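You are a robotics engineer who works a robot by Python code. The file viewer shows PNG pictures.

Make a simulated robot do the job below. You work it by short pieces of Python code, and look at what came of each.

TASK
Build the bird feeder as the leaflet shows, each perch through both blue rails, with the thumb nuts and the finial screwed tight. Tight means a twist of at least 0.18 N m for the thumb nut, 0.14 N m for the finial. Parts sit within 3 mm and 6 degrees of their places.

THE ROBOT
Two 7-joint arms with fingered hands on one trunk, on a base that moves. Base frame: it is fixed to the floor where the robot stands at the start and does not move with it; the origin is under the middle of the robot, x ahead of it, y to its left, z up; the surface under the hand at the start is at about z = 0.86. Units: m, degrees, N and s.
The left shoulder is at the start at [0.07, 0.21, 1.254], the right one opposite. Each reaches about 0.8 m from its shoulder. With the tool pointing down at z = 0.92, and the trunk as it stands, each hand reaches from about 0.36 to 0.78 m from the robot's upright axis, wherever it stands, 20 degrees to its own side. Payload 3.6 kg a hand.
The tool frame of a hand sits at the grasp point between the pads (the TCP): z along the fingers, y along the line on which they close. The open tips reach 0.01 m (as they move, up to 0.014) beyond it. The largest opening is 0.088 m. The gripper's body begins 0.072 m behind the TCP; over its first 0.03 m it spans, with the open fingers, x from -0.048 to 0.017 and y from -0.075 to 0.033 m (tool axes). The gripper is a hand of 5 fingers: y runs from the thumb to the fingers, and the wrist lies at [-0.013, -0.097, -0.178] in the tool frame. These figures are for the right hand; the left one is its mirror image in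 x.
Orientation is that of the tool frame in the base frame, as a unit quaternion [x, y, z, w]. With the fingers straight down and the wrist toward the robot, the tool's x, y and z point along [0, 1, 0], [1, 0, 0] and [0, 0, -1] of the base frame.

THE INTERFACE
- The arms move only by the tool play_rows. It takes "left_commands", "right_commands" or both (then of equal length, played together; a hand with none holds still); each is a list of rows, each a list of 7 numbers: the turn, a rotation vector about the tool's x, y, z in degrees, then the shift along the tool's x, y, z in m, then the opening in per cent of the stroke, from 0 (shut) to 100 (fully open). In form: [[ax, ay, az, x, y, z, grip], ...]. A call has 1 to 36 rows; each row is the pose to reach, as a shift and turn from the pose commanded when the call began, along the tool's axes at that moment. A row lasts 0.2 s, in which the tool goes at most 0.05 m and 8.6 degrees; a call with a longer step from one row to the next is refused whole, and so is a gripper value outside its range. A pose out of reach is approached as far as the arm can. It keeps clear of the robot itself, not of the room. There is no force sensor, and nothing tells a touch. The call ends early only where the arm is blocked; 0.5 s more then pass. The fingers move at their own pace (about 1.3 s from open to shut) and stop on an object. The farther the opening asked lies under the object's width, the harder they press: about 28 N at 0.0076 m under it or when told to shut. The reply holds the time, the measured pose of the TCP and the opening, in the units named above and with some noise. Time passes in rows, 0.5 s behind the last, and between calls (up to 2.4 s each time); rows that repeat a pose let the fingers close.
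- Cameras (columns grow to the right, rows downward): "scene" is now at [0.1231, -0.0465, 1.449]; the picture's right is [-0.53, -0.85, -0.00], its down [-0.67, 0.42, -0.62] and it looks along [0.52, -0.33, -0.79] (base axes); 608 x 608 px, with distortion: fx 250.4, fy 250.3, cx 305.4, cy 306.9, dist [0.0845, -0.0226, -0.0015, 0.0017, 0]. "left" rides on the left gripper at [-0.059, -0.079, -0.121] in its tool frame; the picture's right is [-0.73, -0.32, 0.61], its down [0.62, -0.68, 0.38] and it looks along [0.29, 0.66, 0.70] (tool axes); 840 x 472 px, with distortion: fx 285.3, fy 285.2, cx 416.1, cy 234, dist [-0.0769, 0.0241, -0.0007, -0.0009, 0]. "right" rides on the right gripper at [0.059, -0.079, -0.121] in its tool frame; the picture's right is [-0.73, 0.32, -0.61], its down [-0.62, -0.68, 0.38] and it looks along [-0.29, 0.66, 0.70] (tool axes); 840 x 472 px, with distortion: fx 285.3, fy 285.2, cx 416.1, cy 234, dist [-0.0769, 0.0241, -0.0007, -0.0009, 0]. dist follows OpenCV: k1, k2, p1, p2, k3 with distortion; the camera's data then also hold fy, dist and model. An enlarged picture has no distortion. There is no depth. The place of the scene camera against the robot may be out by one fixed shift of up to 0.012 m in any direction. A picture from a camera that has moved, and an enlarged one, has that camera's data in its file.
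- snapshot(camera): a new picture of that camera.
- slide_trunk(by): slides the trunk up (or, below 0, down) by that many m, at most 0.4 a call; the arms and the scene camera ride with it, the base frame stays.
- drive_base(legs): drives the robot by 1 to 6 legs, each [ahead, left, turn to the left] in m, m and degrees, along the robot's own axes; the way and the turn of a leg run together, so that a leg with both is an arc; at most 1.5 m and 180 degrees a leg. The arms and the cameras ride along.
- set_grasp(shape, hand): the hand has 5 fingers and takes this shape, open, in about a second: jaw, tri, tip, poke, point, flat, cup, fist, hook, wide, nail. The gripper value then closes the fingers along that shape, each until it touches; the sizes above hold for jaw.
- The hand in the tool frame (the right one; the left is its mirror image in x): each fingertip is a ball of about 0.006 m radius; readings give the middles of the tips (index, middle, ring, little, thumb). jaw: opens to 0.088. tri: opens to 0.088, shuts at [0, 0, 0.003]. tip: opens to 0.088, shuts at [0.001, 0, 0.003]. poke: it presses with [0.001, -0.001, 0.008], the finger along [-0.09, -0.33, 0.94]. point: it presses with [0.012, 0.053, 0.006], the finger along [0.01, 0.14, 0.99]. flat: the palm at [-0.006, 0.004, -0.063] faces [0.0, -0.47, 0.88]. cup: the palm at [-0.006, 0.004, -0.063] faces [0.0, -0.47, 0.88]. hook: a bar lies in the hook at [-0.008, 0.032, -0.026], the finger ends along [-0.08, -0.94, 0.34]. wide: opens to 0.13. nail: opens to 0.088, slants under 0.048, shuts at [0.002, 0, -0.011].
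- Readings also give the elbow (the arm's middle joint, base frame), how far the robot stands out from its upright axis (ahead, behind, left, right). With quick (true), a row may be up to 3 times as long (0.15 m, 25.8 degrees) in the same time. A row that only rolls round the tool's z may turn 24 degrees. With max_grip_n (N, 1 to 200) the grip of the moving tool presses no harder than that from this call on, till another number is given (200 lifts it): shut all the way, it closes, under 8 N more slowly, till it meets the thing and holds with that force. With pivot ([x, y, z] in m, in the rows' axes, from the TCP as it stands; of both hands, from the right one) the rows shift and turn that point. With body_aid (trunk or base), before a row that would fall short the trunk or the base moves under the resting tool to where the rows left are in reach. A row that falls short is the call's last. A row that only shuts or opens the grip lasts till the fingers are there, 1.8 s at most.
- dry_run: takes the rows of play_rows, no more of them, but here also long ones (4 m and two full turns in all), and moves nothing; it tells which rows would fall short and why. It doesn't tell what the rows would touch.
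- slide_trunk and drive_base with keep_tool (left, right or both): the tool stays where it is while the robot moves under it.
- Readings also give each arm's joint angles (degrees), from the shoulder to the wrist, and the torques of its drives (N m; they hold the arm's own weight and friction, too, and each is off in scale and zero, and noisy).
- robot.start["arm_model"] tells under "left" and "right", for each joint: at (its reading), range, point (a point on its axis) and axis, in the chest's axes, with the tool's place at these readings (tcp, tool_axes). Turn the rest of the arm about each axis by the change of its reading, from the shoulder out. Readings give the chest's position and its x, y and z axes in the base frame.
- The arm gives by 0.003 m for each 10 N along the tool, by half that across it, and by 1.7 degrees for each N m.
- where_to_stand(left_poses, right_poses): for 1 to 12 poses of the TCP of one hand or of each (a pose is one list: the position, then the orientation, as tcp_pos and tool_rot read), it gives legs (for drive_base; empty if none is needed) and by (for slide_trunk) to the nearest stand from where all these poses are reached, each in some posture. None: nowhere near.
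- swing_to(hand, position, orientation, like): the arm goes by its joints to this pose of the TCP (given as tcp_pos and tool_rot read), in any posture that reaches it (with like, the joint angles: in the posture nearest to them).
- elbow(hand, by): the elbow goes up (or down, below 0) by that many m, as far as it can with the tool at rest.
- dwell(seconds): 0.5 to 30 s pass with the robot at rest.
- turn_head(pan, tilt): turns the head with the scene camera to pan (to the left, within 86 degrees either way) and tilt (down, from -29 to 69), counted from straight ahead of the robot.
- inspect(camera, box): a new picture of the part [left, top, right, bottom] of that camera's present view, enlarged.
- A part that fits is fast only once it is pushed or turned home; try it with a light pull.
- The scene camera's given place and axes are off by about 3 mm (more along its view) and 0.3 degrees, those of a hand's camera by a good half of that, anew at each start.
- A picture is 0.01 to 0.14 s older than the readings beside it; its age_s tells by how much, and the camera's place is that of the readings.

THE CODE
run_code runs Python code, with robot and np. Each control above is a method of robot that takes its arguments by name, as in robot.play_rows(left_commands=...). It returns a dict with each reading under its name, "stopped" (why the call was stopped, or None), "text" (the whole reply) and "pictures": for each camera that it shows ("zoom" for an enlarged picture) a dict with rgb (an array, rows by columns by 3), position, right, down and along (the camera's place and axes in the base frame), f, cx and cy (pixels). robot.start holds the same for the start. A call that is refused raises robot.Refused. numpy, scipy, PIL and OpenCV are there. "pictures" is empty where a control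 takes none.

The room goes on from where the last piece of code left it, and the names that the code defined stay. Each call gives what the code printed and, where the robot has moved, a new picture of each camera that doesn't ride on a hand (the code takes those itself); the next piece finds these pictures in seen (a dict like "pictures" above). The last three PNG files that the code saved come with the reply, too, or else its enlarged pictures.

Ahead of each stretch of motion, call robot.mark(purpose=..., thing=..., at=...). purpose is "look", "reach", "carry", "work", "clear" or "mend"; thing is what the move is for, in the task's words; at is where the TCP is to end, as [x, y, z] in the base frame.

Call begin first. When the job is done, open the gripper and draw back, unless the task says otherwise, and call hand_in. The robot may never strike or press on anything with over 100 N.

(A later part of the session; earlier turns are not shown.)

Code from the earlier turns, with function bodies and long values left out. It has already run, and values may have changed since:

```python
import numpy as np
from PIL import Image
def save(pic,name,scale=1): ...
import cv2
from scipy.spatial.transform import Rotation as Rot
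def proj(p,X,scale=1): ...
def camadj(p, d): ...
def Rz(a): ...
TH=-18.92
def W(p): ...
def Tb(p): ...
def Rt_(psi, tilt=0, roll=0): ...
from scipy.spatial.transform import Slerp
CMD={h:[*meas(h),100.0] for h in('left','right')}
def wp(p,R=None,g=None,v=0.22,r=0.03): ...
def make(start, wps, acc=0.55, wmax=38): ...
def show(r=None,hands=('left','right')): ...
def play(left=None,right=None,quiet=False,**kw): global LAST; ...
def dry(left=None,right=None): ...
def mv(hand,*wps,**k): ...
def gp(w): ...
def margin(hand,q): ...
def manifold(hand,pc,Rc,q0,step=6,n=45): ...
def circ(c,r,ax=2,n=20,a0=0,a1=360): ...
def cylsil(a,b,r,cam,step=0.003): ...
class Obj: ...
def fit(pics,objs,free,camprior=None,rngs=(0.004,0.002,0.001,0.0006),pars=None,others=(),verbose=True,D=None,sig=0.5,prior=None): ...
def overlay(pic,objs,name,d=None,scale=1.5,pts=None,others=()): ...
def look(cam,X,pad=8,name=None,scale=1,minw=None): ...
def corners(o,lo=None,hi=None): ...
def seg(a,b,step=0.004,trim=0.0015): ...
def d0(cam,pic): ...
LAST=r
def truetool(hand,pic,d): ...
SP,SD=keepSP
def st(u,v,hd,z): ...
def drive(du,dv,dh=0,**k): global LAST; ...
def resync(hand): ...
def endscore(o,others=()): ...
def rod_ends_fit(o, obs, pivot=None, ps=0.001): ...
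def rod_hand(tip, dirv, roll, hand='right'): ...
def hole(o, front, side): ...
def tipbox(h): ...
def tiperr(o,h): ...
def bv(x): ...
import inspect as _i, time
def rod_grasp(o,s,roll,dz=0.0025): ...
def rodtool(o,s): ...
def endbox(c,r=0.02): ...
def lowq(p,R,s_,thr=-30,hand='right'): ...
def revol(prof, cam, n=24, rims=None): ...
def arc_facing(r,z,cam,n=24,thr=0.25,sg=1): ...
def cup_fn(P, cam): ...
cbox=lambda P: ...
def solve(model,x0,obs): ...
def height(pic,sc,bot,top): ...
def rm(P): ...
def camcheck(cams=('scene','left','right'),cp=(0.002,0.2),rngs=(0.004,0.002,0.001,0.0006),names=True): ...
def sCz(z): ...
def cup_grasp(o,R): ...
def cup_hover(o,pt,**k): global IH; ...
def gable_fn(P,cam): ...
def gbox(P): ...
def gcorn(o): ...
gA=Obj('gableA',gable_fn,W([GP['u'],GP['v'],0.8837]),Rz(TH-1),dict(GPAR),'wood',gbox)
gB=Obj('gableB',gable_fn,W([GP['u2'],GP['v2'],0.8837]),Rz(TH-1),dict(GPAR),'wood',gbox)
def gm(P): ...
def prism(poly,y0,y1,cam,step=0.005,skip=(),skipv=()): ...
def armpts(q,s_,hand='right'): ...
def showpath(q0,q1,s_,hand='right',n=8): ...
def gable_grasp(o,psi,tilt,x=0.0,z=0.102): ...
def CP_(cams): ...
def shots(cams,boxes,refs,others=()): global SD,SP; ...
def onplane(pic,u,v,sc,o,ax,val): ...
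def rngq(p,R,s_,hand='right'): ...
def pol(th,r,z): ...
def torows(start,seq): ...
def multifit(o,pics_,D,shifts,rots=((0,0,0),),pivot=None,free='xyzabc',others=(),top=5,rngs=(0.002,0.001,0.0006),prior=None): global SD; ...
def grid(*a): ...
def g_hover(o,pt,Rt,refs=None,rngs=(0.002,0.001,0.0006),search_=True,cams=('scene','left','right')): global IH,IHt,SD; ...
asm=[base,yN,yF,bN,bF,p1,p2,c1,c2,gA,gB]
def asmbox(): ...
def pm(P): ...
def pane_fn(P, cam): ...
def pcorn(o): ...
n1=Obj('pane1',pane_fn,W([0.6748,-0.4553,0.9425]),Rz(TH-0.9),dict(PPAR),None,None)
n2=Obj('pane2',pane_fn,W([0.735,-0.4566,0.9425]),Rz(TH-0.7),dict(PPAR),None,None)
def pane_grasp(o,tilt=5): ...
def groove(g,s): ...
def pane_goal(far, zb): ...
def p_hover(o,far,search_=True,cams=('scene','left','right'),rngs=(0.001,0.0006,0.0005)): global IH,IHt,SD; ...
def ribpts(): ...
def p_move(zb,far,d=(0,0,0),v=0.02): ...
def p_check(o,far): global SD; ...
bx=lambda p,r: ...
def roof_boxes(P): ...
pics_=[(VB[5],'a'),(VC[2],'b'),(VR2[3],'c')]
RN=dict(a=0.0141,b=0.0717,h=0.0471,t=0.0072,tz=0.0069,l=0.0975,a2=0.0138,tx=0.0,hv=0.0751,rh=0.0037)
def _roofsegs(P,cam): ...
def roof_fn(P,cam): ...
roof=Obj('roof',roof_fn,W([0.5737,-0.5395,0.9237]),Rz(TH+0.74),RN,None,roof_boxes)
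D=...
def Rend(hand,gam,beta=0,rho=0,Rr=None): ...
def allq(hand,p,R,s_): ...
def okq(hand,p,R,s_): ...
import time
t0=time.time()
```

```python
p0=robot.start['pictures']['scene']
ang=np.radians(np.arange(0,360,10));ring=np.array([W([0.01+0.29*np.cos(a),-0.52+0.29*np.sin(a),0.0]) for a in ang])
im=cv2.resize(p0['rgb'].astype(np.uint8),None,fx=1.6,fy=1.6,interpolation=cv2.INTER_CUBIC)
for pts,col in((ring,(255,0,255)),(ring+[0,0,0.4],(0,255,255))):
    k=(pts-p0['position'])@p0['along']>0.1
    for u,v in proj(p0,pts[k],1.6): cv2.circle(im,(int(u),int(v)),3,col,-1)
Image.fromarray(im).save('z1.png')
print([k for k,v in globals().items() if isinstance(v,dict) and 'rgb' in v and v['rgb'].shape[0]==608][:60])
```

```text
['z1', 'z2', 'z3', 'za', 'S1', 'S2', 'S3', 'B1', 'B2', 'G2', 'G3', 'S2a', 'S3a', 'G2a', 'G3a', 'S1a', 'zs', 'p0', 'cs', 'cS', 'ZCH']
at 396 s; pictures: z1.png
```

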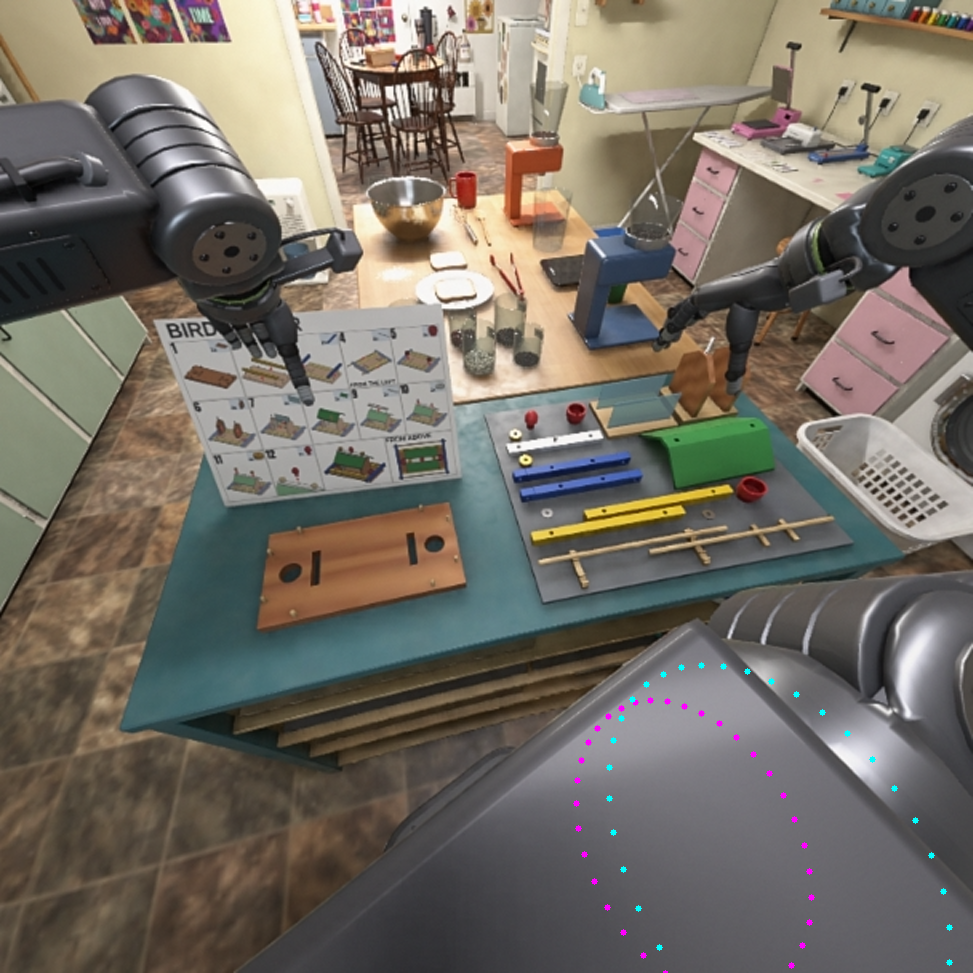

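```python
xr=np.array(LAST['robot x, y, heading']);RC_=Rz(xr[2]);oC=np.r_[xr[:2],0]
SV=-0.52;SU=0.01
pre={h:oC+RC_@np.array([0.575-SU,-0.5404-SV+s*0.15,1.12]) for h,s in(('left',1),('right',-1))}
Rpre={h:Rend(h,5,5,0,RC_) for h in pre}
print({h:Tb(p) for h,p in pre.items()})
for h in pre: print(h,okq(h,pre[h],Rpre[h],(xr[0],xr[1],xr[2],1.33)))
P,R,g=CMD['right']
sr=mv('right',wp(P+[0,0,0.10],v=0.15,r=0.03),wp(pre['right'],Rpre['right'],gp(0.03)))
PL,RL,gL=CMD['left']
mid=Slerp([0,1],Rot.from_matrix([RL,Rpre['left']]))
print(np.degrees((Rot.from_matrix(RL).inv()*Rot.from_matrix(Rpre['left'])).magnitude()))
sl=make([PL,RL,100],[wp(pre['left'],Rpre['left'],gp(0.03))])
print(len(sr),len(sl))
N=max(len(sr),len(sl));pad=lambda s,N:list(s)+[s[-1]]*(N-len(s))
r=dry(left=pad(sl,N),right=pad(sr,N))
for i in range(0,N,3):
    out=[]
    for h,s in(('left',pad(sl,N)),('right',pad(sr,N))):
        p,R,_=s[i];sg=1 if h=='right' else -1
        X=np.array([[sg*x,y,z] for x in(-0.048,0.02) for y in(-0.05,0.045) for z in(-0.109,0.009)]+[[sg*0.059,-0.079,-0.121],[-sg*0.013,-0.097,-0.178]])
        Xw=p+X@R.T;out.append((Tb(p).round(3).tolist(),round(Xw[:,2].min(),3),Tb(Xw[-1]).round(2).tolist()))
    print(i,out)
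```

```text
{'left': array([0.3111, 0.2537, 1.12  ]), 'right': array([0.5214, 0.0398, 1.12  ])}
left (array([ 83.612 ,  49.8211, -98.3733,  82.684 , 134.4845, -52.7218, 106.898 ]), np.float64(28.27822657381727))
right (array([ 84.2986,  53.275 , -99.7396,  79.3868, 138.4678, -57.0124, 100.3091]), np.float64(23.9876302330431))
160.92475301995103
18 23
every row is in reach
left fingertips at the last pose, as now bent (base frame): [[0.381, 0.144, 1.07], [0.37, 0.137, 1.069], [0.356, 0.132, 1.069], [0.337, 0.139, 1.073], [0.381, 0.135, 1.169]]
right fingertips at the last pose, as now bent (base frame): [[0.513, -0.127, 1.102], [0.498, -0.133, 1.102], [0.503, -0.182, 1.13], [0.495, -0.19, 1.131], [0.505, -0.128, 1.139]]
0 [([0.219, 0.269, 1.003], np.float64(0.993), [0.13, 0.31, 1.18]), ([0.448, 0.112, 0.967], np.float64(0.95), [0.34, 0.09, 1.14])]
3 [([0.231, 0.267, 1.019], np.float64(0.994), [0.15, 0.32, 1.2]), ([0.452, 0.107, 1.052], np.float64(1.035), [0.34, 0.09, 1.22])]
6 [([0.245, 0.265, 1.036], np.float64(0.995), [0.17, 0.34, 1.21]), ([0.464, 0.096, 1.07], np.float64(1.04), [0.41, 0.06, 1.26])]
9 [([0.258, 0.263, 1.052], np.float64(0.999), [0.18, 0.35, 1.21]), ([0.481, 0.079, 1.085], np.float64(1.041), [0.48, 0.02, 1.28])]
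12 [([0.271, 0.26, 1.069], np.float64(1.009), [0.18, 0.36, 1.22]), ([0.499, 0.062, 1.1], np.float64(1.049), [0.55, -0.03, 1.27])]
15 [([0.285, 0.258, 1.086], np.float64(1.024), [0.18, 0.37, 1.22]), ([0.516, 0.045, 1.115], np.float64(1.067), [0.61, -0.08, 1.24])]
18 [([0.298, 0.256, 1.103], np.float64(1.047), [0.18, 0.36, 1.22]), ([0.521, 0.04, 1.12], np.float64(1.074), [0.62, -0.1, 1.23])]
21 [([0.31, 0.254, 1.119], np.float64(1.072), [0.17, 0.35, 1.23]), ([0.521, 0.04, 1.12], np.float64(1.074), [0.62, -0.1, 1.23])]
at 396 s; pictures: scene
```

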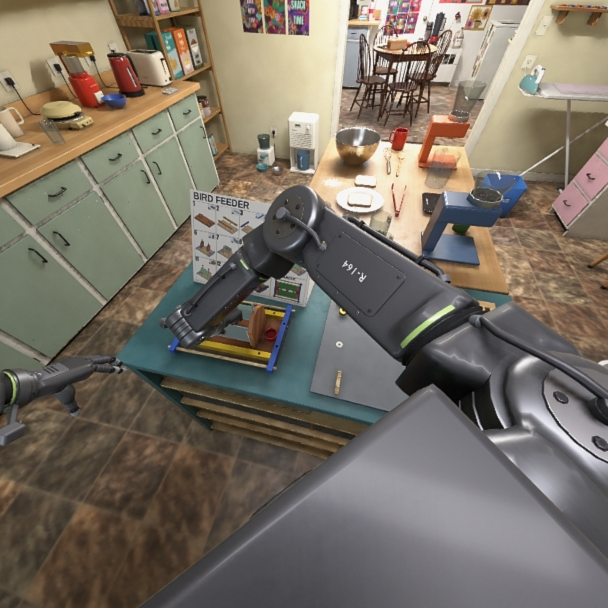

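```python
n1.name='pane1'
robot.mark(purpose="reach",thing="roof",at=[float(x) for x in pre['right']])
LAST=robot.set_grasp(shape='tri',hand='left');CMD['left'][2]=100
sr=mv('right',wp(P+[0,0,0.115],v=0.15,r=0.03),wp(pre['right'],Rpre['right'],gp(0.03)))
sl=mv('left',wp(pre['left'],Rpre['left'],gp(0.03)))
r=play(left=sl,right=sr)
print(LAST['left_joint angles'],LAST['right_joint angles'],LAST['stands out'],LAST['left_fingertips'])
```

```text
t 402.9 stopped: None
  left T [0.3127 0.2548 1.1188] err mm [ 1.6  1.2 -1.2] deg [-0.02 -0.04 -0.07] open 0.0314 q [89.9, 49.0, -108.3, 82.7, 142.3, -49.7, 101.9] tq [13.0, -0.66, 6.34, 0.32, 0.51, 0.12, -0.03]
  right T [0.5203 0.04   1.1196] err mm [-1.1  0.2 -0.4] deg [ 0.01  0.09 -0.21] open 0.0304 q [82.3, 54.4, -96.4, 81.3, 135.5, -56.9, 102.5] tq [18.77, 1.62, 4.38, 0.18, 0.28, 0.05, -0.07]
[89.9, 49.0, -108.3, 82.7, 142.3, -49.7, 101.9] [82.3, 54.4, -96.4, 81.3, 135.5, -56.9, 102.5] [0.638, 0.267, 0.495, 0.508] [[-0.0065, 0.0204, 0.0037], [0.0067, 0.0214, 0.0035], [0.0209, -0.0056, -0.0468], [0.0316, -0.0069, -0.052], [0.0003, -0.0218, 0.0023]]
at 403 s; pictures: scene
```

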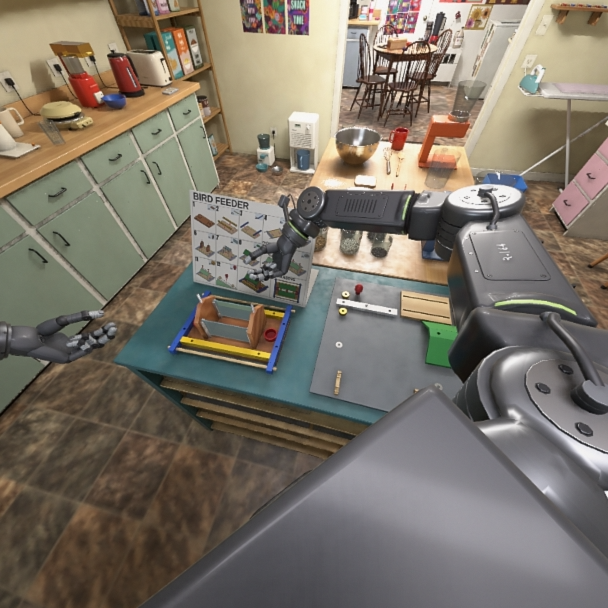

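```python
bx=lambda p,r:np.array([np.array(p)+np.array([a,b,c_])*r for a in(-1,1) for b in(-1,1) for c_ in(-1,1)])
shots(('scene',),{'scene':[asmbox(),bx(W([0.4835,0.1128,0.97]),np.array([0.06,0.09,0.06])),bx(W([0.68,-0.25,0.885]),np.array([0.06,0.1,0.02])),bx(W([0.507,-0.202,0.87]),0.03)]},asm)
SD=fit(SP,asm+[n1,n2],{n1:'xyzabc',n2:'xyzabc',gA:'xyac',gB:'xyac'},CP_(('scene',)),D=SD,rngs=(0.002,0.001,0.0006),verbose=False,prior={n1:[.001,.001,.001,1,1,1],n2:[.001,.001,.001,1,1,1],gA:[.0005,.0005,.0005,1,1,1],gB:[.0005,.0005,.0005,1,1,1]})
print(n1,n2,gA,gB,sep='\n')
VD=[camadj(p,SD['scene']) for p,c in SP]
for v,(p,c) in zip(VD,SP): v['rgb']=p['rgb']
overlay(SP[1][0],asm+[n1,n2],'z1.png',SD['scene'],scale=1.4);save(SP[2][0],'z2.png',1.4)
print(Tb([*LAST['robot x, y, heading'][:2],0]),LAST['robot x, y, heading'][2]-TH)
```

```text
pane1 T[0.5191 0.1113 0.9637] yaw -0.54 ry 0.06 rx -0.29
pane2 T[0.4469 0.1133 0.9637] yaw -0.68 ry 0.02 rx -0.82
gableA T[0.4838 0.1879 0.8785] yaw -0.68 ry 0.03 rx 0.21
gableB T[0.4832 0.0373 0.8787] yaw 179.99 ry 0.11 rx -0.10
[-0.0009 -0.2349  0.    ] 44.52
at 403 s; pictures: z1.png, z2.png
```

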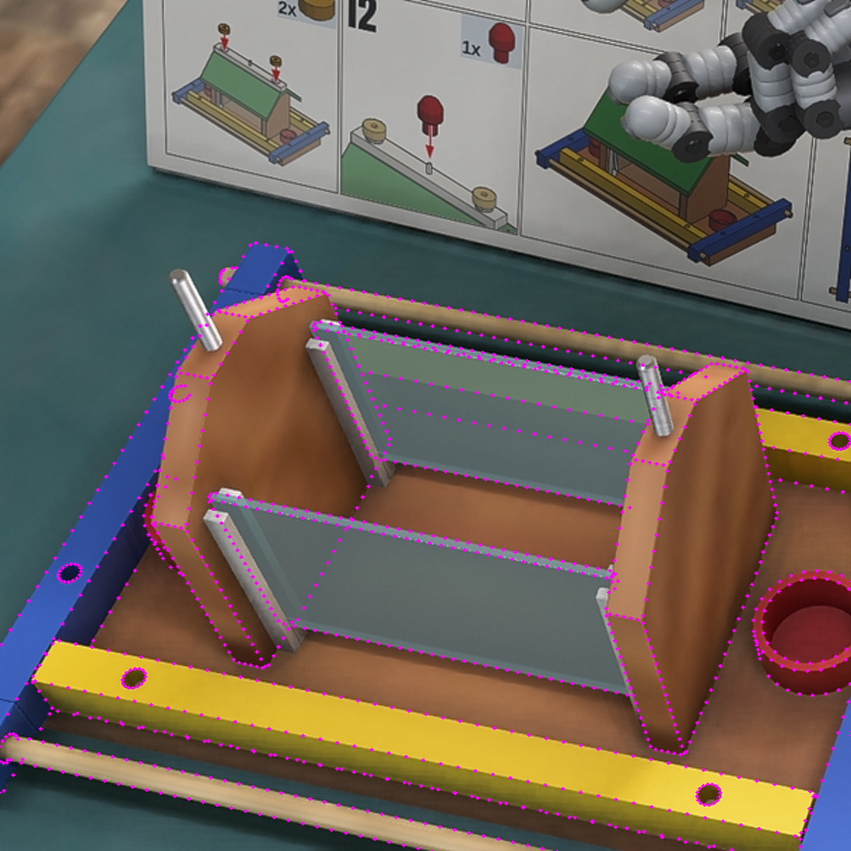

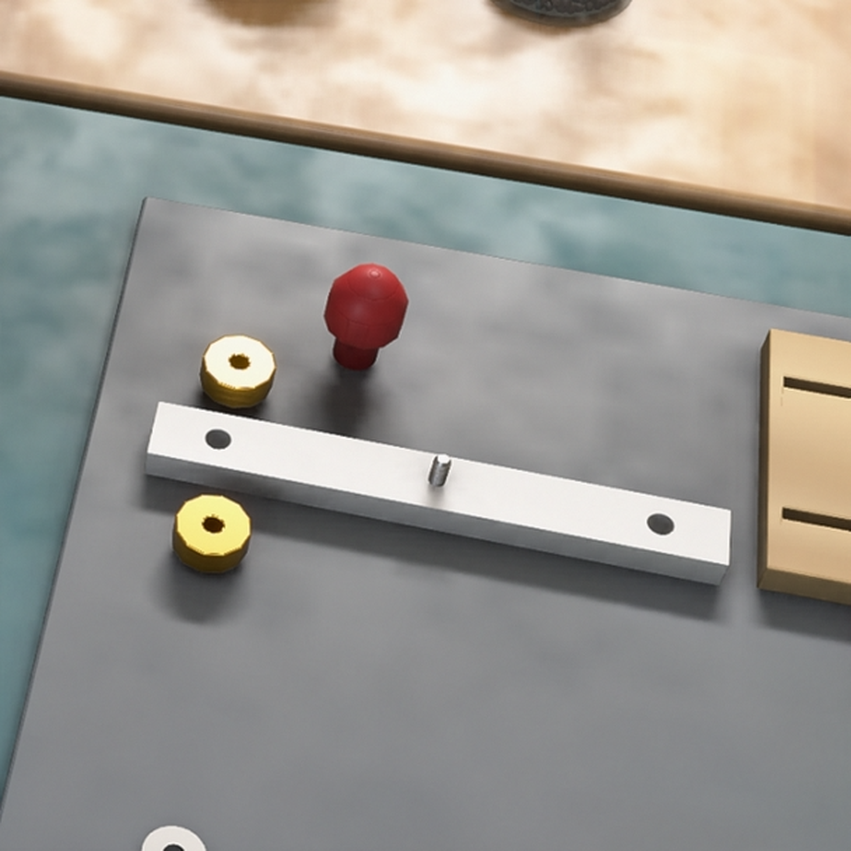

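```python
def stud_fn(P,cam): # origin: stud tip centre
    return cylsil([0,0,-P['L']],[0,0,-0.0005],P['r'],cam,0.002)+([circ([0,0,0],P['r']-0.0002,n=12)] if cam[2]>0.01 else [])
sA=Obj('studA',stud_fn,gA.w([0,0,0.149]),gA.R,dict(r=0.003,L=0.032),None,lambda P:[([-.002,-.002,-P['L']],[.002,.002,0])])
sB=Obj('studB',stud_fn,gB.w([0,0,0.149]),gB.R,dict(r=0.003,L=0.032),None,lambda P:[([-.002,-.002,-P['L']],[.002,.002,0])])
print(sA,sB)
hb=bx(W([0.4835,0.1128,0.97]),np.array([0.06,0.09,0.06]))
shots(('scene','left','right'),{c:[asmbox(),hb] for c in('scene','left','right')},asm)
SD=fit(SP,asm+[sA,sB],{sA:'xyz',sB:'xyz'},CP_(('scene','left','right')),D=SD,rngs=(0.002,0.001,0.0006),verbose=False)
print(sA,sB)
for j,i in enumerate((1,3,5)): overlay(SP[i][0],asm+[sA,sB],f'z{j+1}.png',SD[SP[i][1]],scale=1.3)
```

```text
studA T[0.4839 0.1874 1.0275] yaw -0.68 ry 0.03 rx 0.21 studB T[0.4829 0.037  1.0277] yaw 179.99 ry 0.11 rx -0.10
studA T[0.4837 0.187  1.0272] yaw -0.68 ry 0.03 rx 0.21 studB T[0.4834 0.0369 1.0267] yaw 179.99 ry 0.11 rx -0.10
at 403 s; pictures: z1.png, z2.png, z3.png
```

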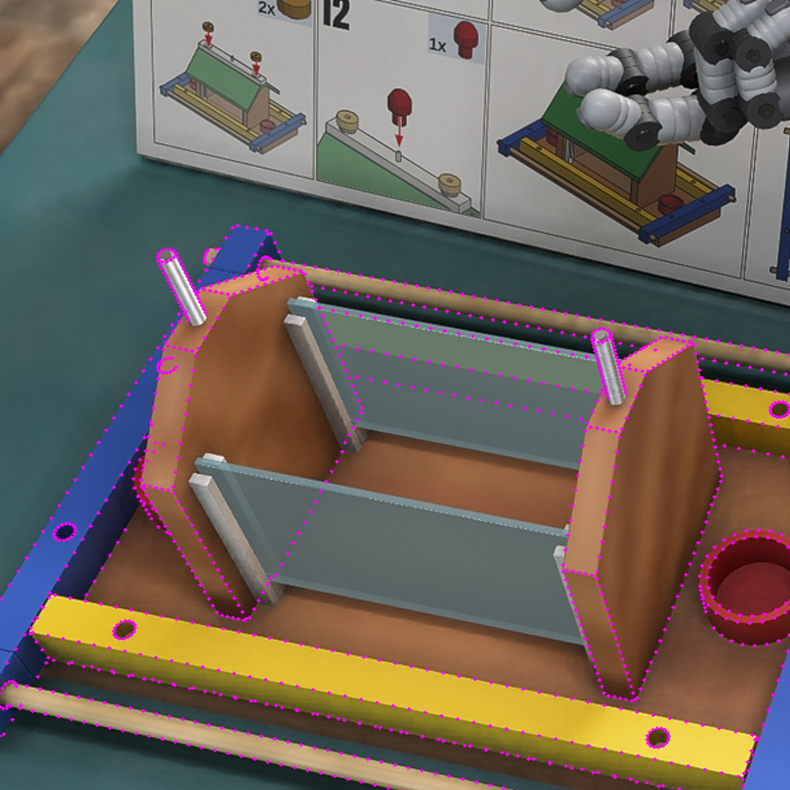

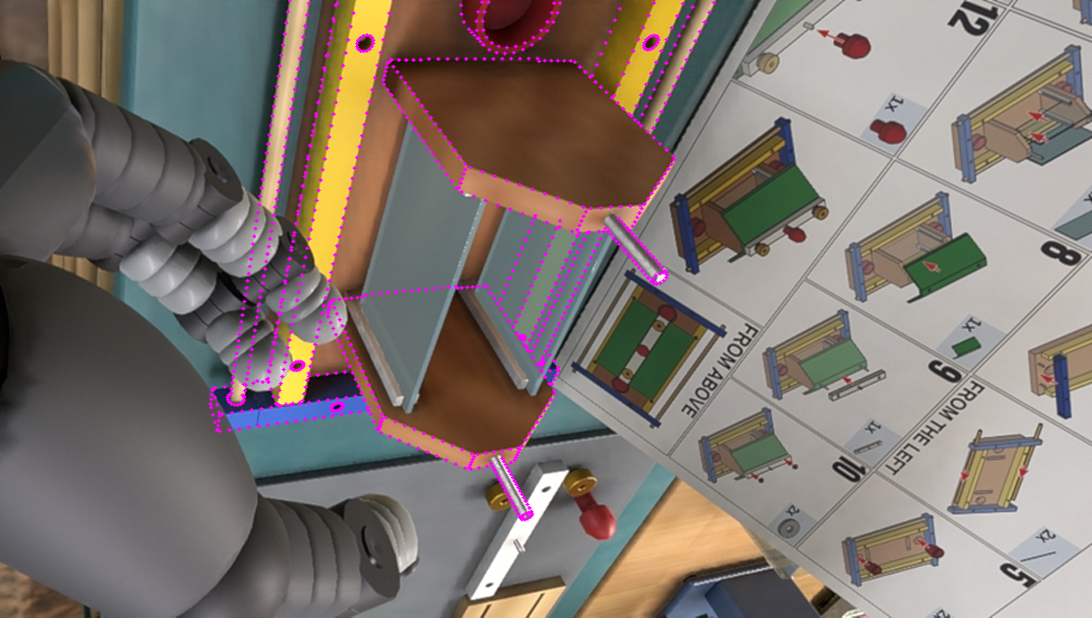

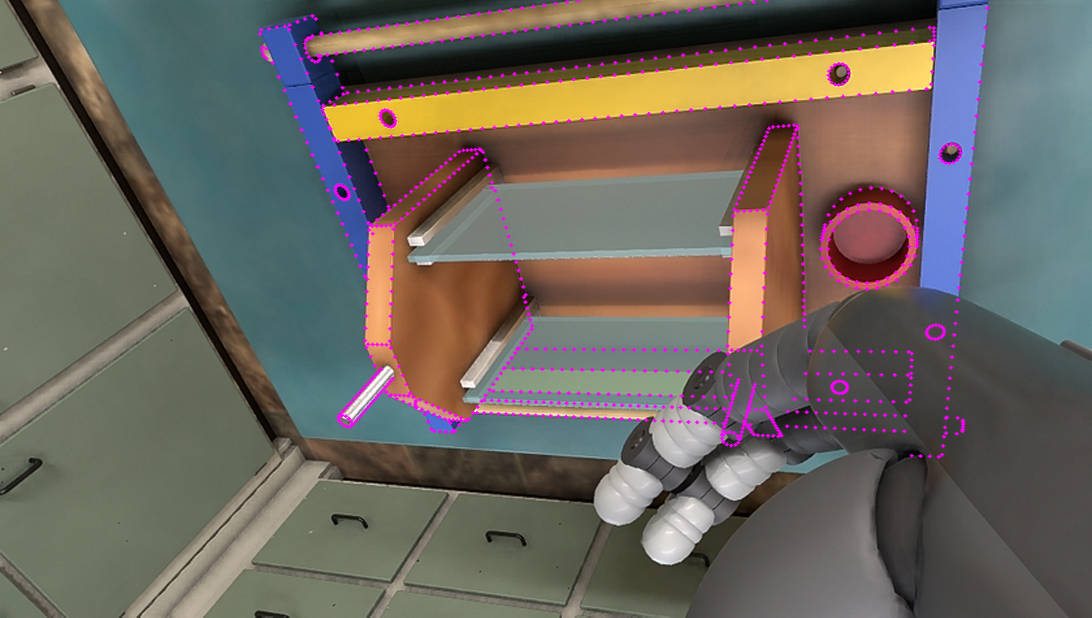

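```python
dh=-44.52;ch=np.array([-0.005+0.0009,-0.52+0.2349,0]);a=np.radians(dh/2);d=Rz(-dh/2)@ch*a/np.sin(a);print(d)
robot.mark(purpose="reach",thing="roof",at=[float(x) for x in W([0.575,-0.633,0.92])])
r=drive(d[0],d[1],dh)
r=robot.turn_head(pan=0,tilt=50);LAST=r
print(Tb([*LAST['robot x, y, heading'][:2],0]),LAST['robot x, y, heading'][2]-TH)
```

```text
[ 0.1069 -0.2722  0.    ]
drove [-0.077  -0.2219 25.6   ] [ -0.1731  -0.4927 -19.4   ] [-0.0031 -0.2873  0.    ] None chest [ 0.0001 -0.2898 -0.0021]
t 405.5 stopped: None
  left T [ 0.5685 -0.3983  1.1193] err mm [ 6.4 -1.  -0.7] deg [-0.09 -0.04 -0.07] open 0.0313 q [89.9, 49.0, -108.2, 82.7, 142.3, -49.8, 101.8] tq [12.68, -0.1, 5.83, 0.12, 0.37, 0.24, 0.07]
  right T [ 0.5636 -0.6973  1.1197] err mm [ 4.  -0.  -0.3] deg [0.09 0.09 0.04] open 0.0304 q [82.2, 54.4, -96.3, 81.2, 135.6, -57.1, 102.4] tq [18.24, 2.42, 4.18, -0.01, 0.23, 0.14, 0.02]
[-0.004  -0.5221  0.    ] -0.4799999999999969
at 407 s; pictures: scene
```

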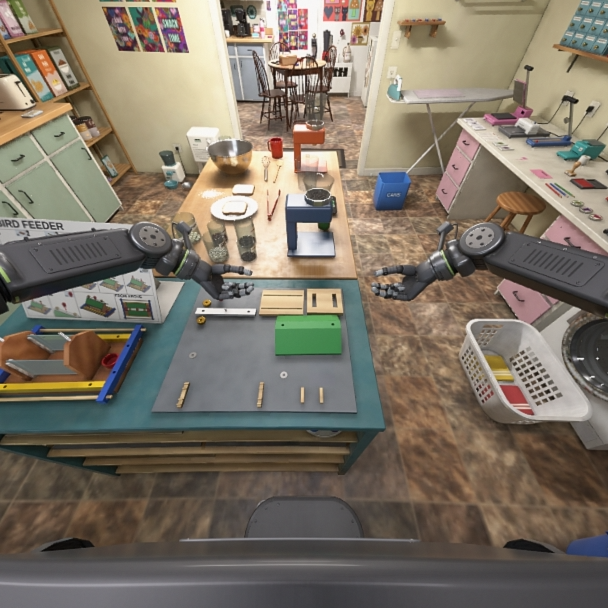

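```python
c0=np.array(LAST['chest position']);LAST=robot.slide_trunk(by=-0.07);c1_=np.array(LAST['chest position']);print(c1_-c0,LAST['trunk travel left (down, up)'])
for h in CMD: CMD[h][0]=CMD[h][0]+[0,0,-0.07]
show(LAST,['left','right'])
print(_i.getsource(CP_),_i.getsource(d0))
rb=lambda:corners(roof,[-0.075,-0.1,-0.055],[0.075,0.1,0])
cams=('scene','left','right')
shots(cams,{'scene':[rb(),asmbox()],'left':[rb()],'right':[rb()]},asm)
for c in SD: z=[p for p,g in SP if g==c][0];print(c,(Tb((SD[c]-d0(c,z))[:3])*1000).round(2),np.degrees(Tb((SD[c]-d0(c,z))[3:])).round(3))
for j,i in enumerate((0,2,3)): overlay(SP[i][0],asm+[roof],f'z{j+1}.png',SD[SP[i][1]],scale=1.3)
```

```text
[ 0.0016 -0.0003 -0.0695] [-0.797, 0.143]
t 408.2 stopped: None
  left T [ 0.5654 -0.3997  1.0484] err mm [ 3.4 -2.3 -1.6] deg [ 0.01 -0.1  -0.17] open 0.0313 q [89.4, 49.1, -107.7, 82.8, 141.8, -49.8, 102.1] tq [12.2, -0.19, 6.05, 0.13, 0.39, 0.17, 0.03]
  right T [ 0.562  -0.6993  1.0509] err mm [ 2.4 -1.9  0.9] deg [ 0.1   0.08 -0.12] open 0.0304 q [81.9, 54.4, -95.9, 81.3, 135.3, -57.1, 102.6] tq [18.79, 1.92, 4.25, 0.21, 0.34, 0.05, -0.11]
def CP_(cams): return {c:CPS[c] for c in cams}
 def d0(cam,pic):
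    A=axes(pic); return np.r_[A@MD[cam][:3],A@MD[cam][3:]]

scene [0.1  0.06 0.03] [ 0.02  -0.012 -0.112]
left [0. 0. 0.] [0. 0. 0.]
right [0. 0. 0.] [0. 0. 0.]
at 408 s; pictures: scene, z1.png, z2.png, z3.png
```

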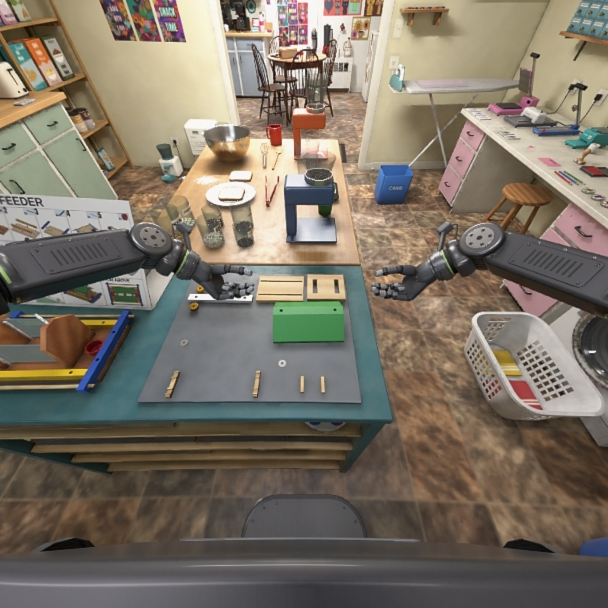

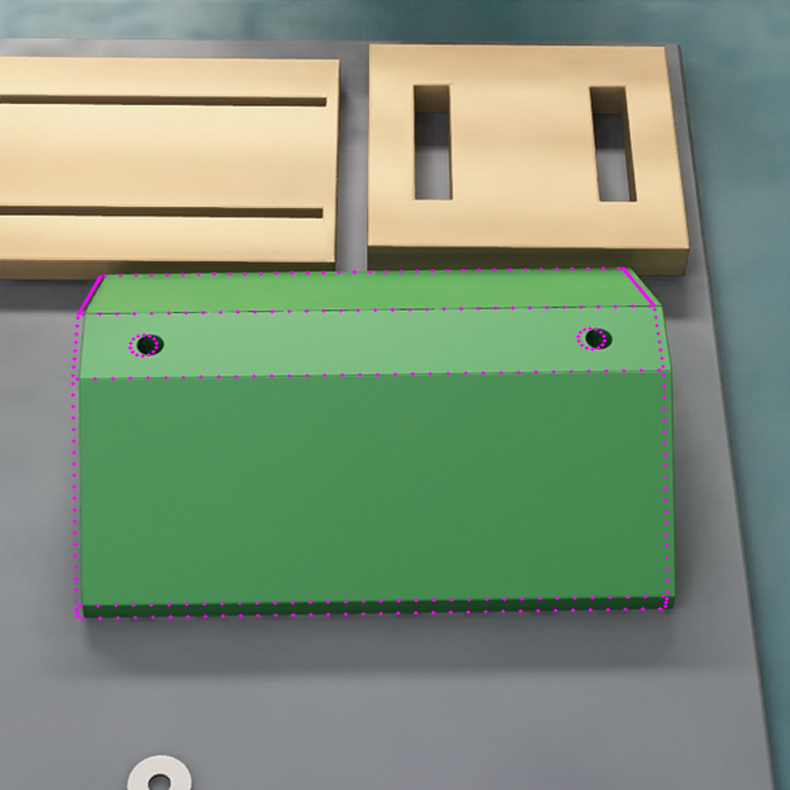

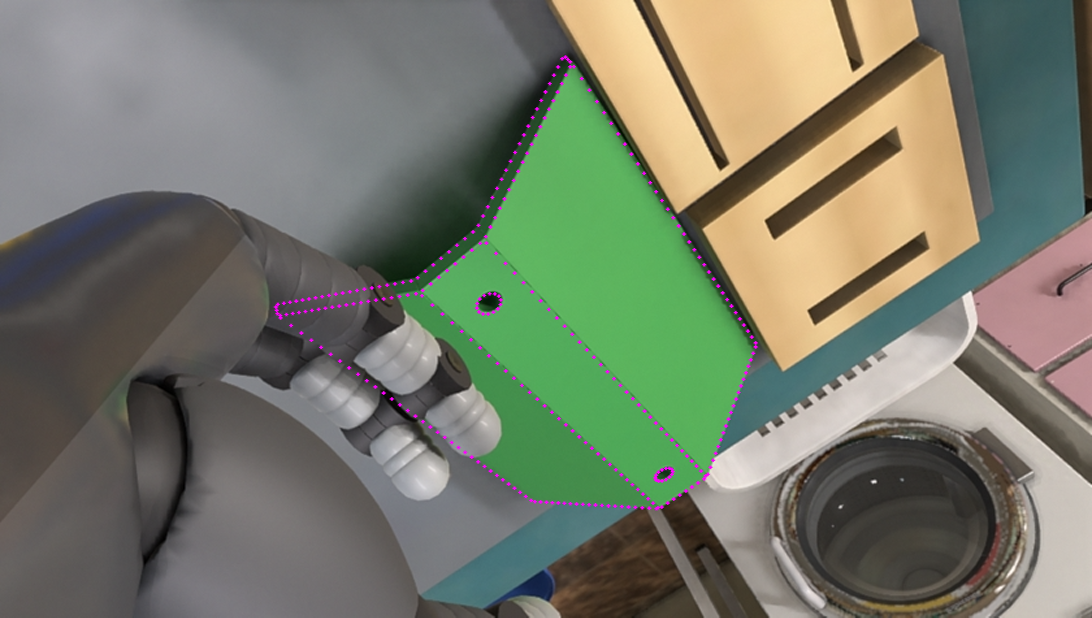

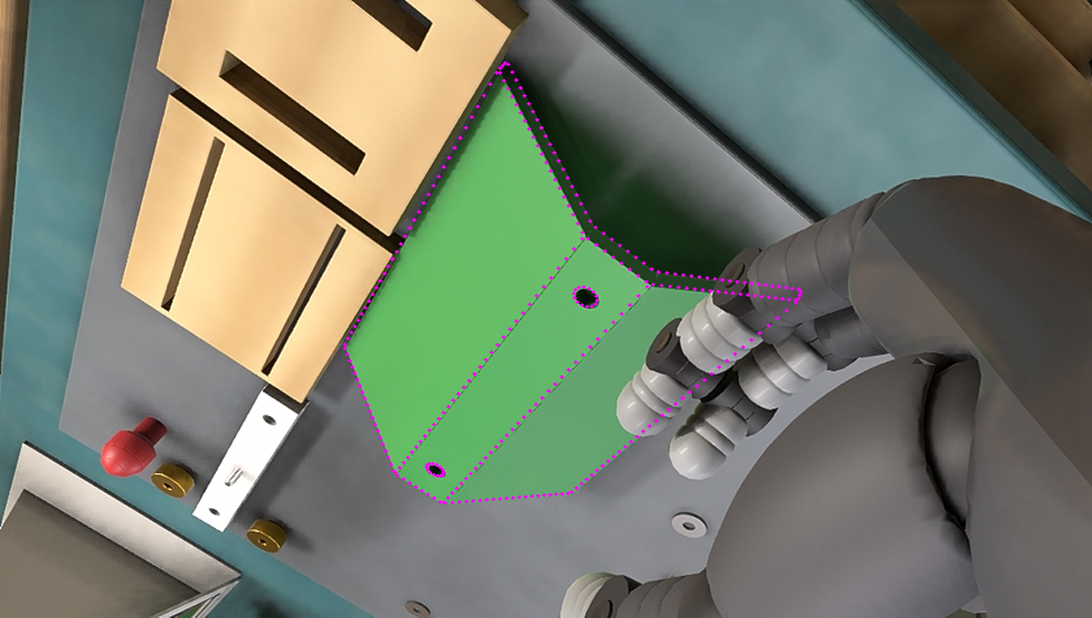

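```python
SD=fit(SP,[roof]+asm,{roof:'xyc'},CP_(cams),D=SD,rngs=(0.003,0.002,0.001,0.0006),verbose=False);print(roof)
for h in('left','right'):
    z=[p for p,g in SP if g==h][0];p,R=truetool(h,z,SD[h]);print(h,'true-cmd',(Tb(p-CMD[h][0])*1000).round(2),np.degrees(Rot.from_matrix(R@CMD[h][1].T).as_rotvec()).round(2));resync(h)
for c in SD: z=[p for p,g in SP if g==c][0];print(c,(Tb((SD[c]-d0(c,z))[:3])*1000).round(2),np.degrees(Tb((SD[c]-d0(c,z))[3:])).round(3))
def rgrasp(h,depth,o=None):
    o=o or roof;s=1 if h=='left' else -1
    R=Rend(h,5,5,0,o.R);c=o.w([0,s*(RN['l']-depth),-RN['t']/2]);return c-R@np.array([0,0,0.003]),R
# store views of the small parts from this stand
VE=[]
for b in (bx(W([0.68,-0.25,0.885]),np.array([0.06,0.1,0.02])),bx(W([0.507,-0.202,0.87]),0.03),bx(W([0.442,-0.471,0.87]),0.03)):
    z=look('scene',b,pad=4);q=camadj(z,d0('scene',z)+(SD['scene']-d0('scene',SP[0][0])));q['rgb']=z['rgb'];VE.append(q)
S={}
for h in('left','right'):
    p1_,R=rgrasp(h,-0.05);p2_,_=rgrasp(h,-0.022)
    S[h]=mv(h,wp(p1_+[0,0,0.008],R,v=0.15,r=0.02),wp(p2_,R,v=0.06));print(h,Tb(p2_),len(S[h]))
N=max(len(s) for s in S.values());r=dry(left=pad(S['left'],N),right=pad(S['right'],N))
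```

```text
roof T[ 0.5748 -0.5422  0.9237] yaw 0.67 ry 0.00 rx 0.00
left true-cmd [ 3.69 -4.28 -1.53] [ 0.1  -0.11 -0.2 ]
right true-cmd [ 0.71 -3.76 -0.54] [-0.02 -0.01 -0.12]
scene [ 0.29  0.32 -0.55] [ 0.041 -0.005 -0.121]
left [-1.06 -2.4   0.48] [ 0.041 -0.067 -0.036]
right [-0.14 -1.5   0.09] [-0.057 -0.096 -0.07 ]
left [ 0.5731 -0.4195  0.9203] 8
right [ 0.576  -0.665   0.9203] 8
every row is in reach
left fingertips at the last pose, as now bent (base frame): [[0.414, -0.584, 0.9], [0.401, -0.581, 0.9], [0.398, -0.533, 0.931], [0.389, -0.525, 0.932], [0.407, -0.585, 0.943]]
right fingertips at the last pose, as now bent (base frame): [[0.339, -0.817, 0.899], [0.325, -0.811, 0.899], [0.294, -0.848, 0.93], [0.283, -0.85, 0.932], [0.332, -0.811, 0.941]]
at 408 s; pictures: scene, 1355_zoom.png, 1356_zoom.png, 1357_zoom.png
```

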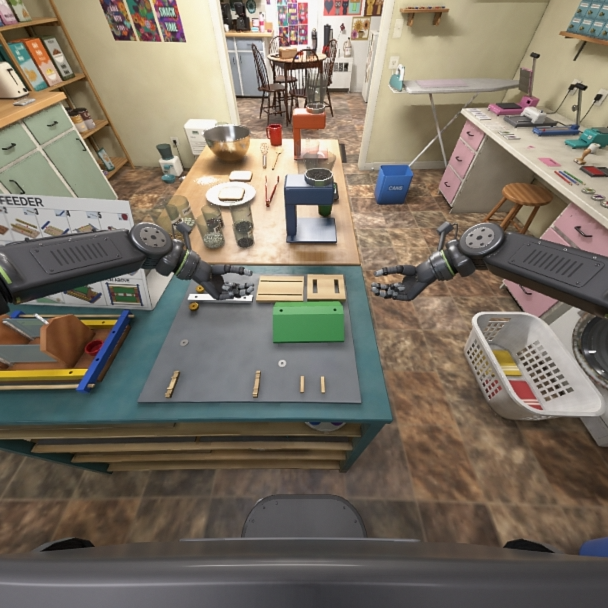

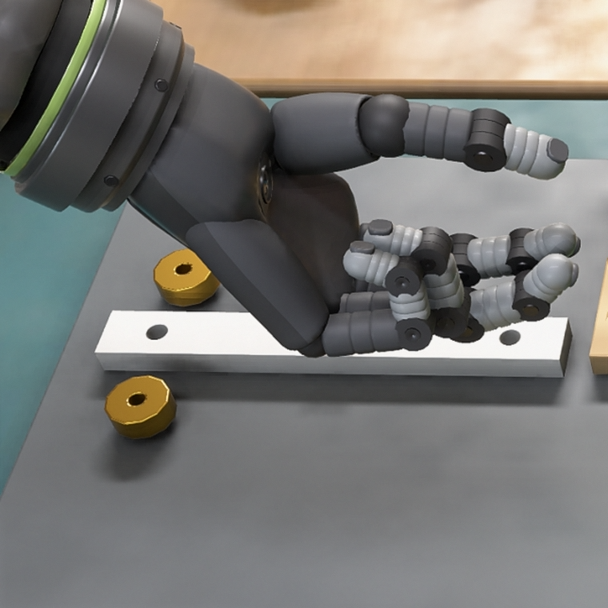

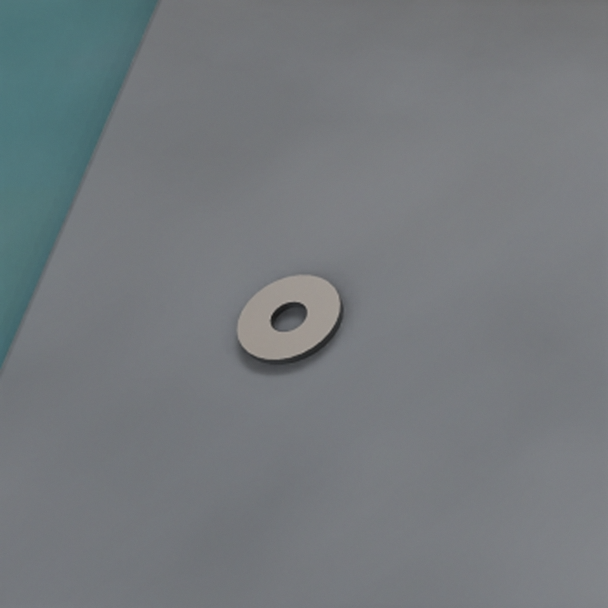

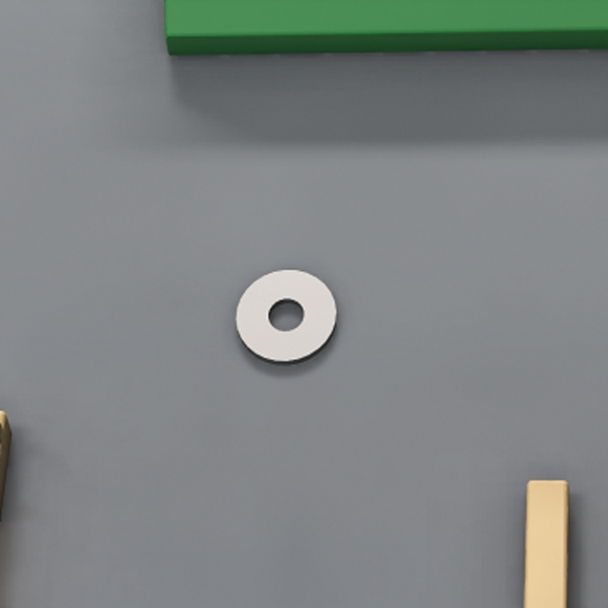

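```python
robot.mark(purpose="reach",thing="roof",at=[float(x) for x in rgrasp('right',0.007)[0]])
r=play(left=S['left'],right=S['right'])
def r_look(free='xyc',ref=True,rngs=(0.002,0.001,0.0006),withasm=False):
    global SD
    b=rb();ex=[asmbox()] if withasm else []
    shots(cams,{'scene':[b,asmbox()],'left':[b]+ex,'right':[b]+ex},asm)
    SD=fit(SP,[roof]+asm,{roof:free},CP_(cams),D=SD,rngs=rngs,verbose=False);print(roof);TT={}
    for j,c in enumerate(cams):
        z=[p for p,g in SP if g==c][0];overlay(z,asm+[roof],f'z{j+1}.png',SD[c],scale=1.3)
        if c!='scene':
            p,R=truetool(c,z,SD[c]);TT[c]=(p,R);print(c,'true-cmd',(Tb(p-CMD[c][0])*1000).round(2),'tips in roof',(roof.loc(p+np.array(LAST[c+'_fingertips'])[[0,1,4]]@R.T)*1000).round(1).tolist())
    return TT
TT=r_look()
```

```text
t 410.5 stopped: None
  left T [ 0.5734 -0.4168  0.9212] err mm [0.3 2.7 0.9] deg [-0.2   0.05  0.08] open 0.0313 q [69.8, 39.9, -100.1, 67.8, 140.3, -45.3, 91.3] tq [13.4, 0.86, 5.33, 0.71, 0.41, 0.11, 0.02]
  right T [ 0.5775 -0.6635  0.9215] err mm [1.6 1.5 1.2] deg [0.34 0.17 0.05] open 0.0304 q [67.1, 39.8, -94.6, 61.6, 138.5, -53.1, 87.5] tq [19.49, 2.39, 3.5, 0.43, 0.28, -0.02, -0.03]
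roof T[ 0.5753 -0.5419  0.9237] yaw 0.77 ry 0.00 rx 0.00
left true-cmd [-0.5   0.72  0.13] tips in roof [[5.6, 121.8, -23.9], [-7.6, 121.0, -24.9], [-1.0, 119.0, 18.2]]
right true-cmd [ 0.62  0.84 -1.42] tips in roof [[7.9, -122.2, -25.9], [-8.4, -119.9, -25.2], [-1.0, -119.0, 15.8]]
at 411 s; pictures: scene, z1.png, z2.png, z3.png
```

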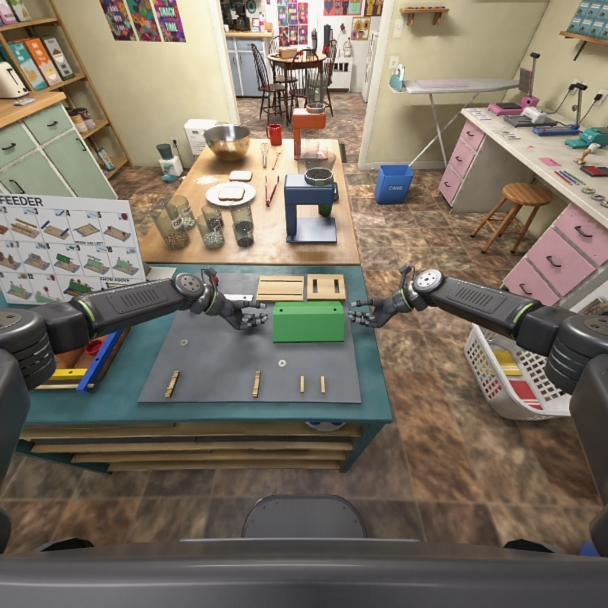

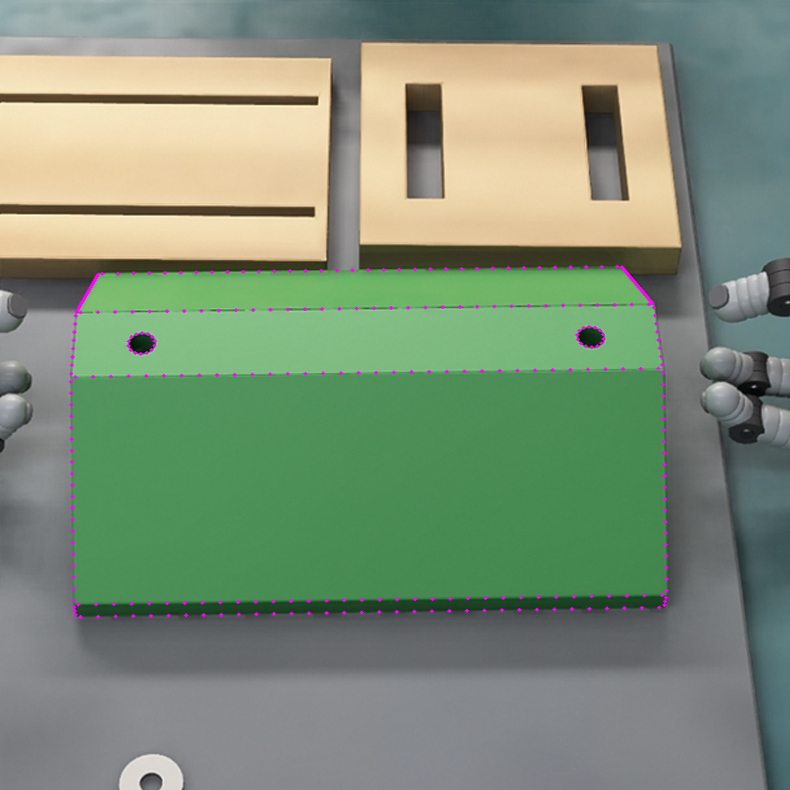

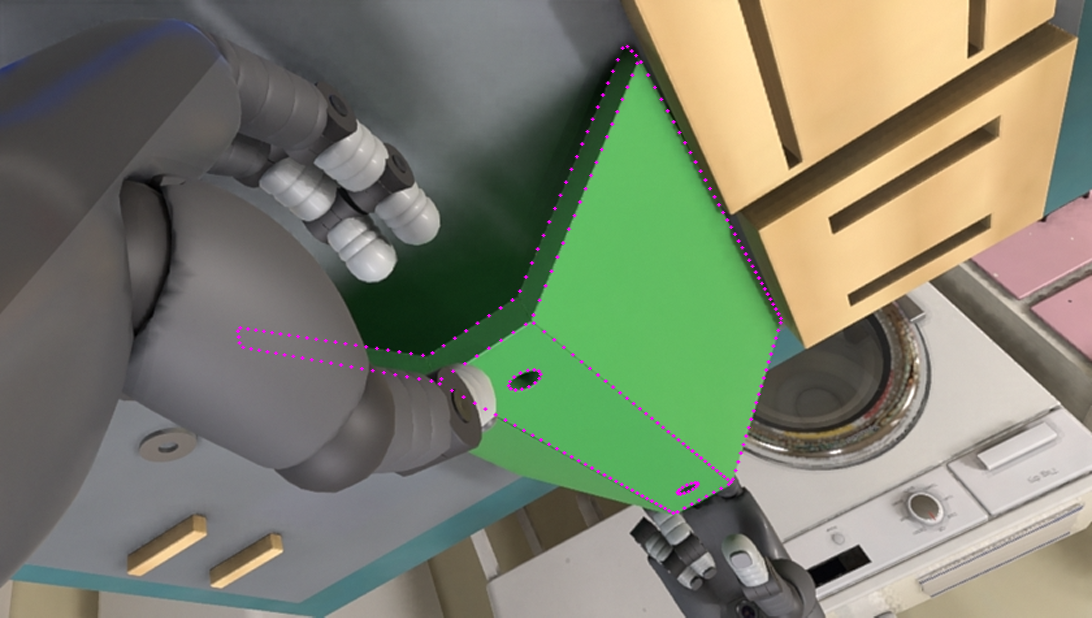

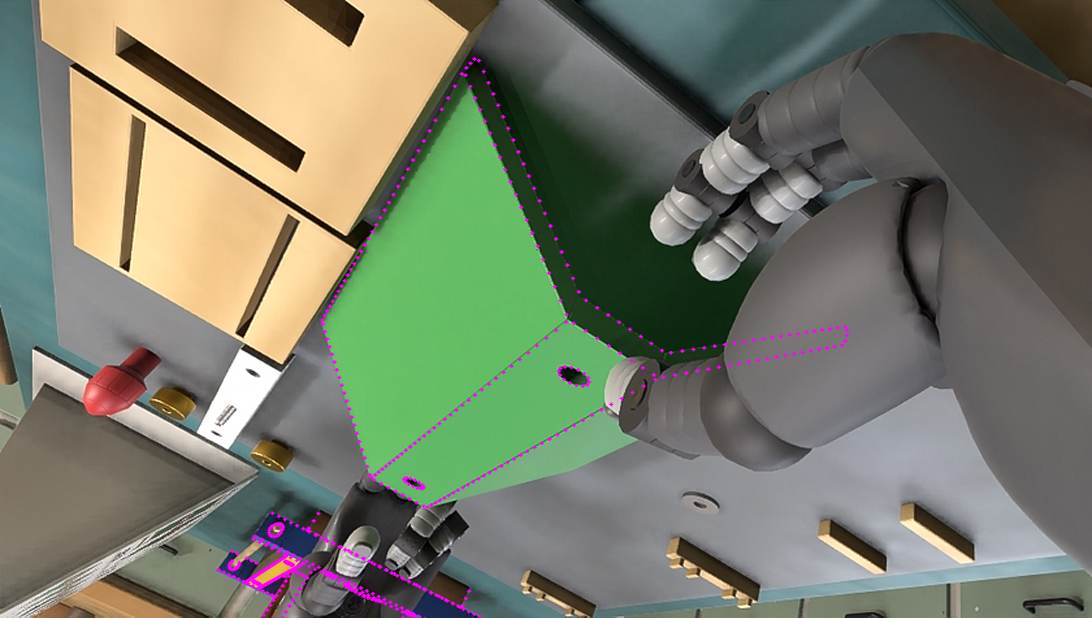

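```python
dl=roof.R@np.array([0.001,-0.0304,-0.0006]);dr=roof.R@np.array([0.0005,0.030,0.0011])
r=play(left=mv('left',wp(CMD['left'][0]+dl,v=0.05)),right=mv('right',wp(CMD['right'][0]+dr,v=0.05)),quiet=True)
TT=r_look()
```

```text
roof T[ 0.5754 -0.5418  0.9237] yaw 0.75 ry 0.00 rx 0.00
left true-cmd [0.92 0.96 0.24] tips in roof [[7.8, 91.6, -24.4], [-5.4, 90.8, -25.4], [1.3, 88.7, 17.7]]
right true-cmd [ 0.83  0.64 -1.53] tips in roof [[8.4, -92.4, -24.9], [-7.8, -90.1, -24.2], [-0.5, -89.2, 16.8]]
at 412 s; pictures: scene, z1.png, z2.png, z3.png
```

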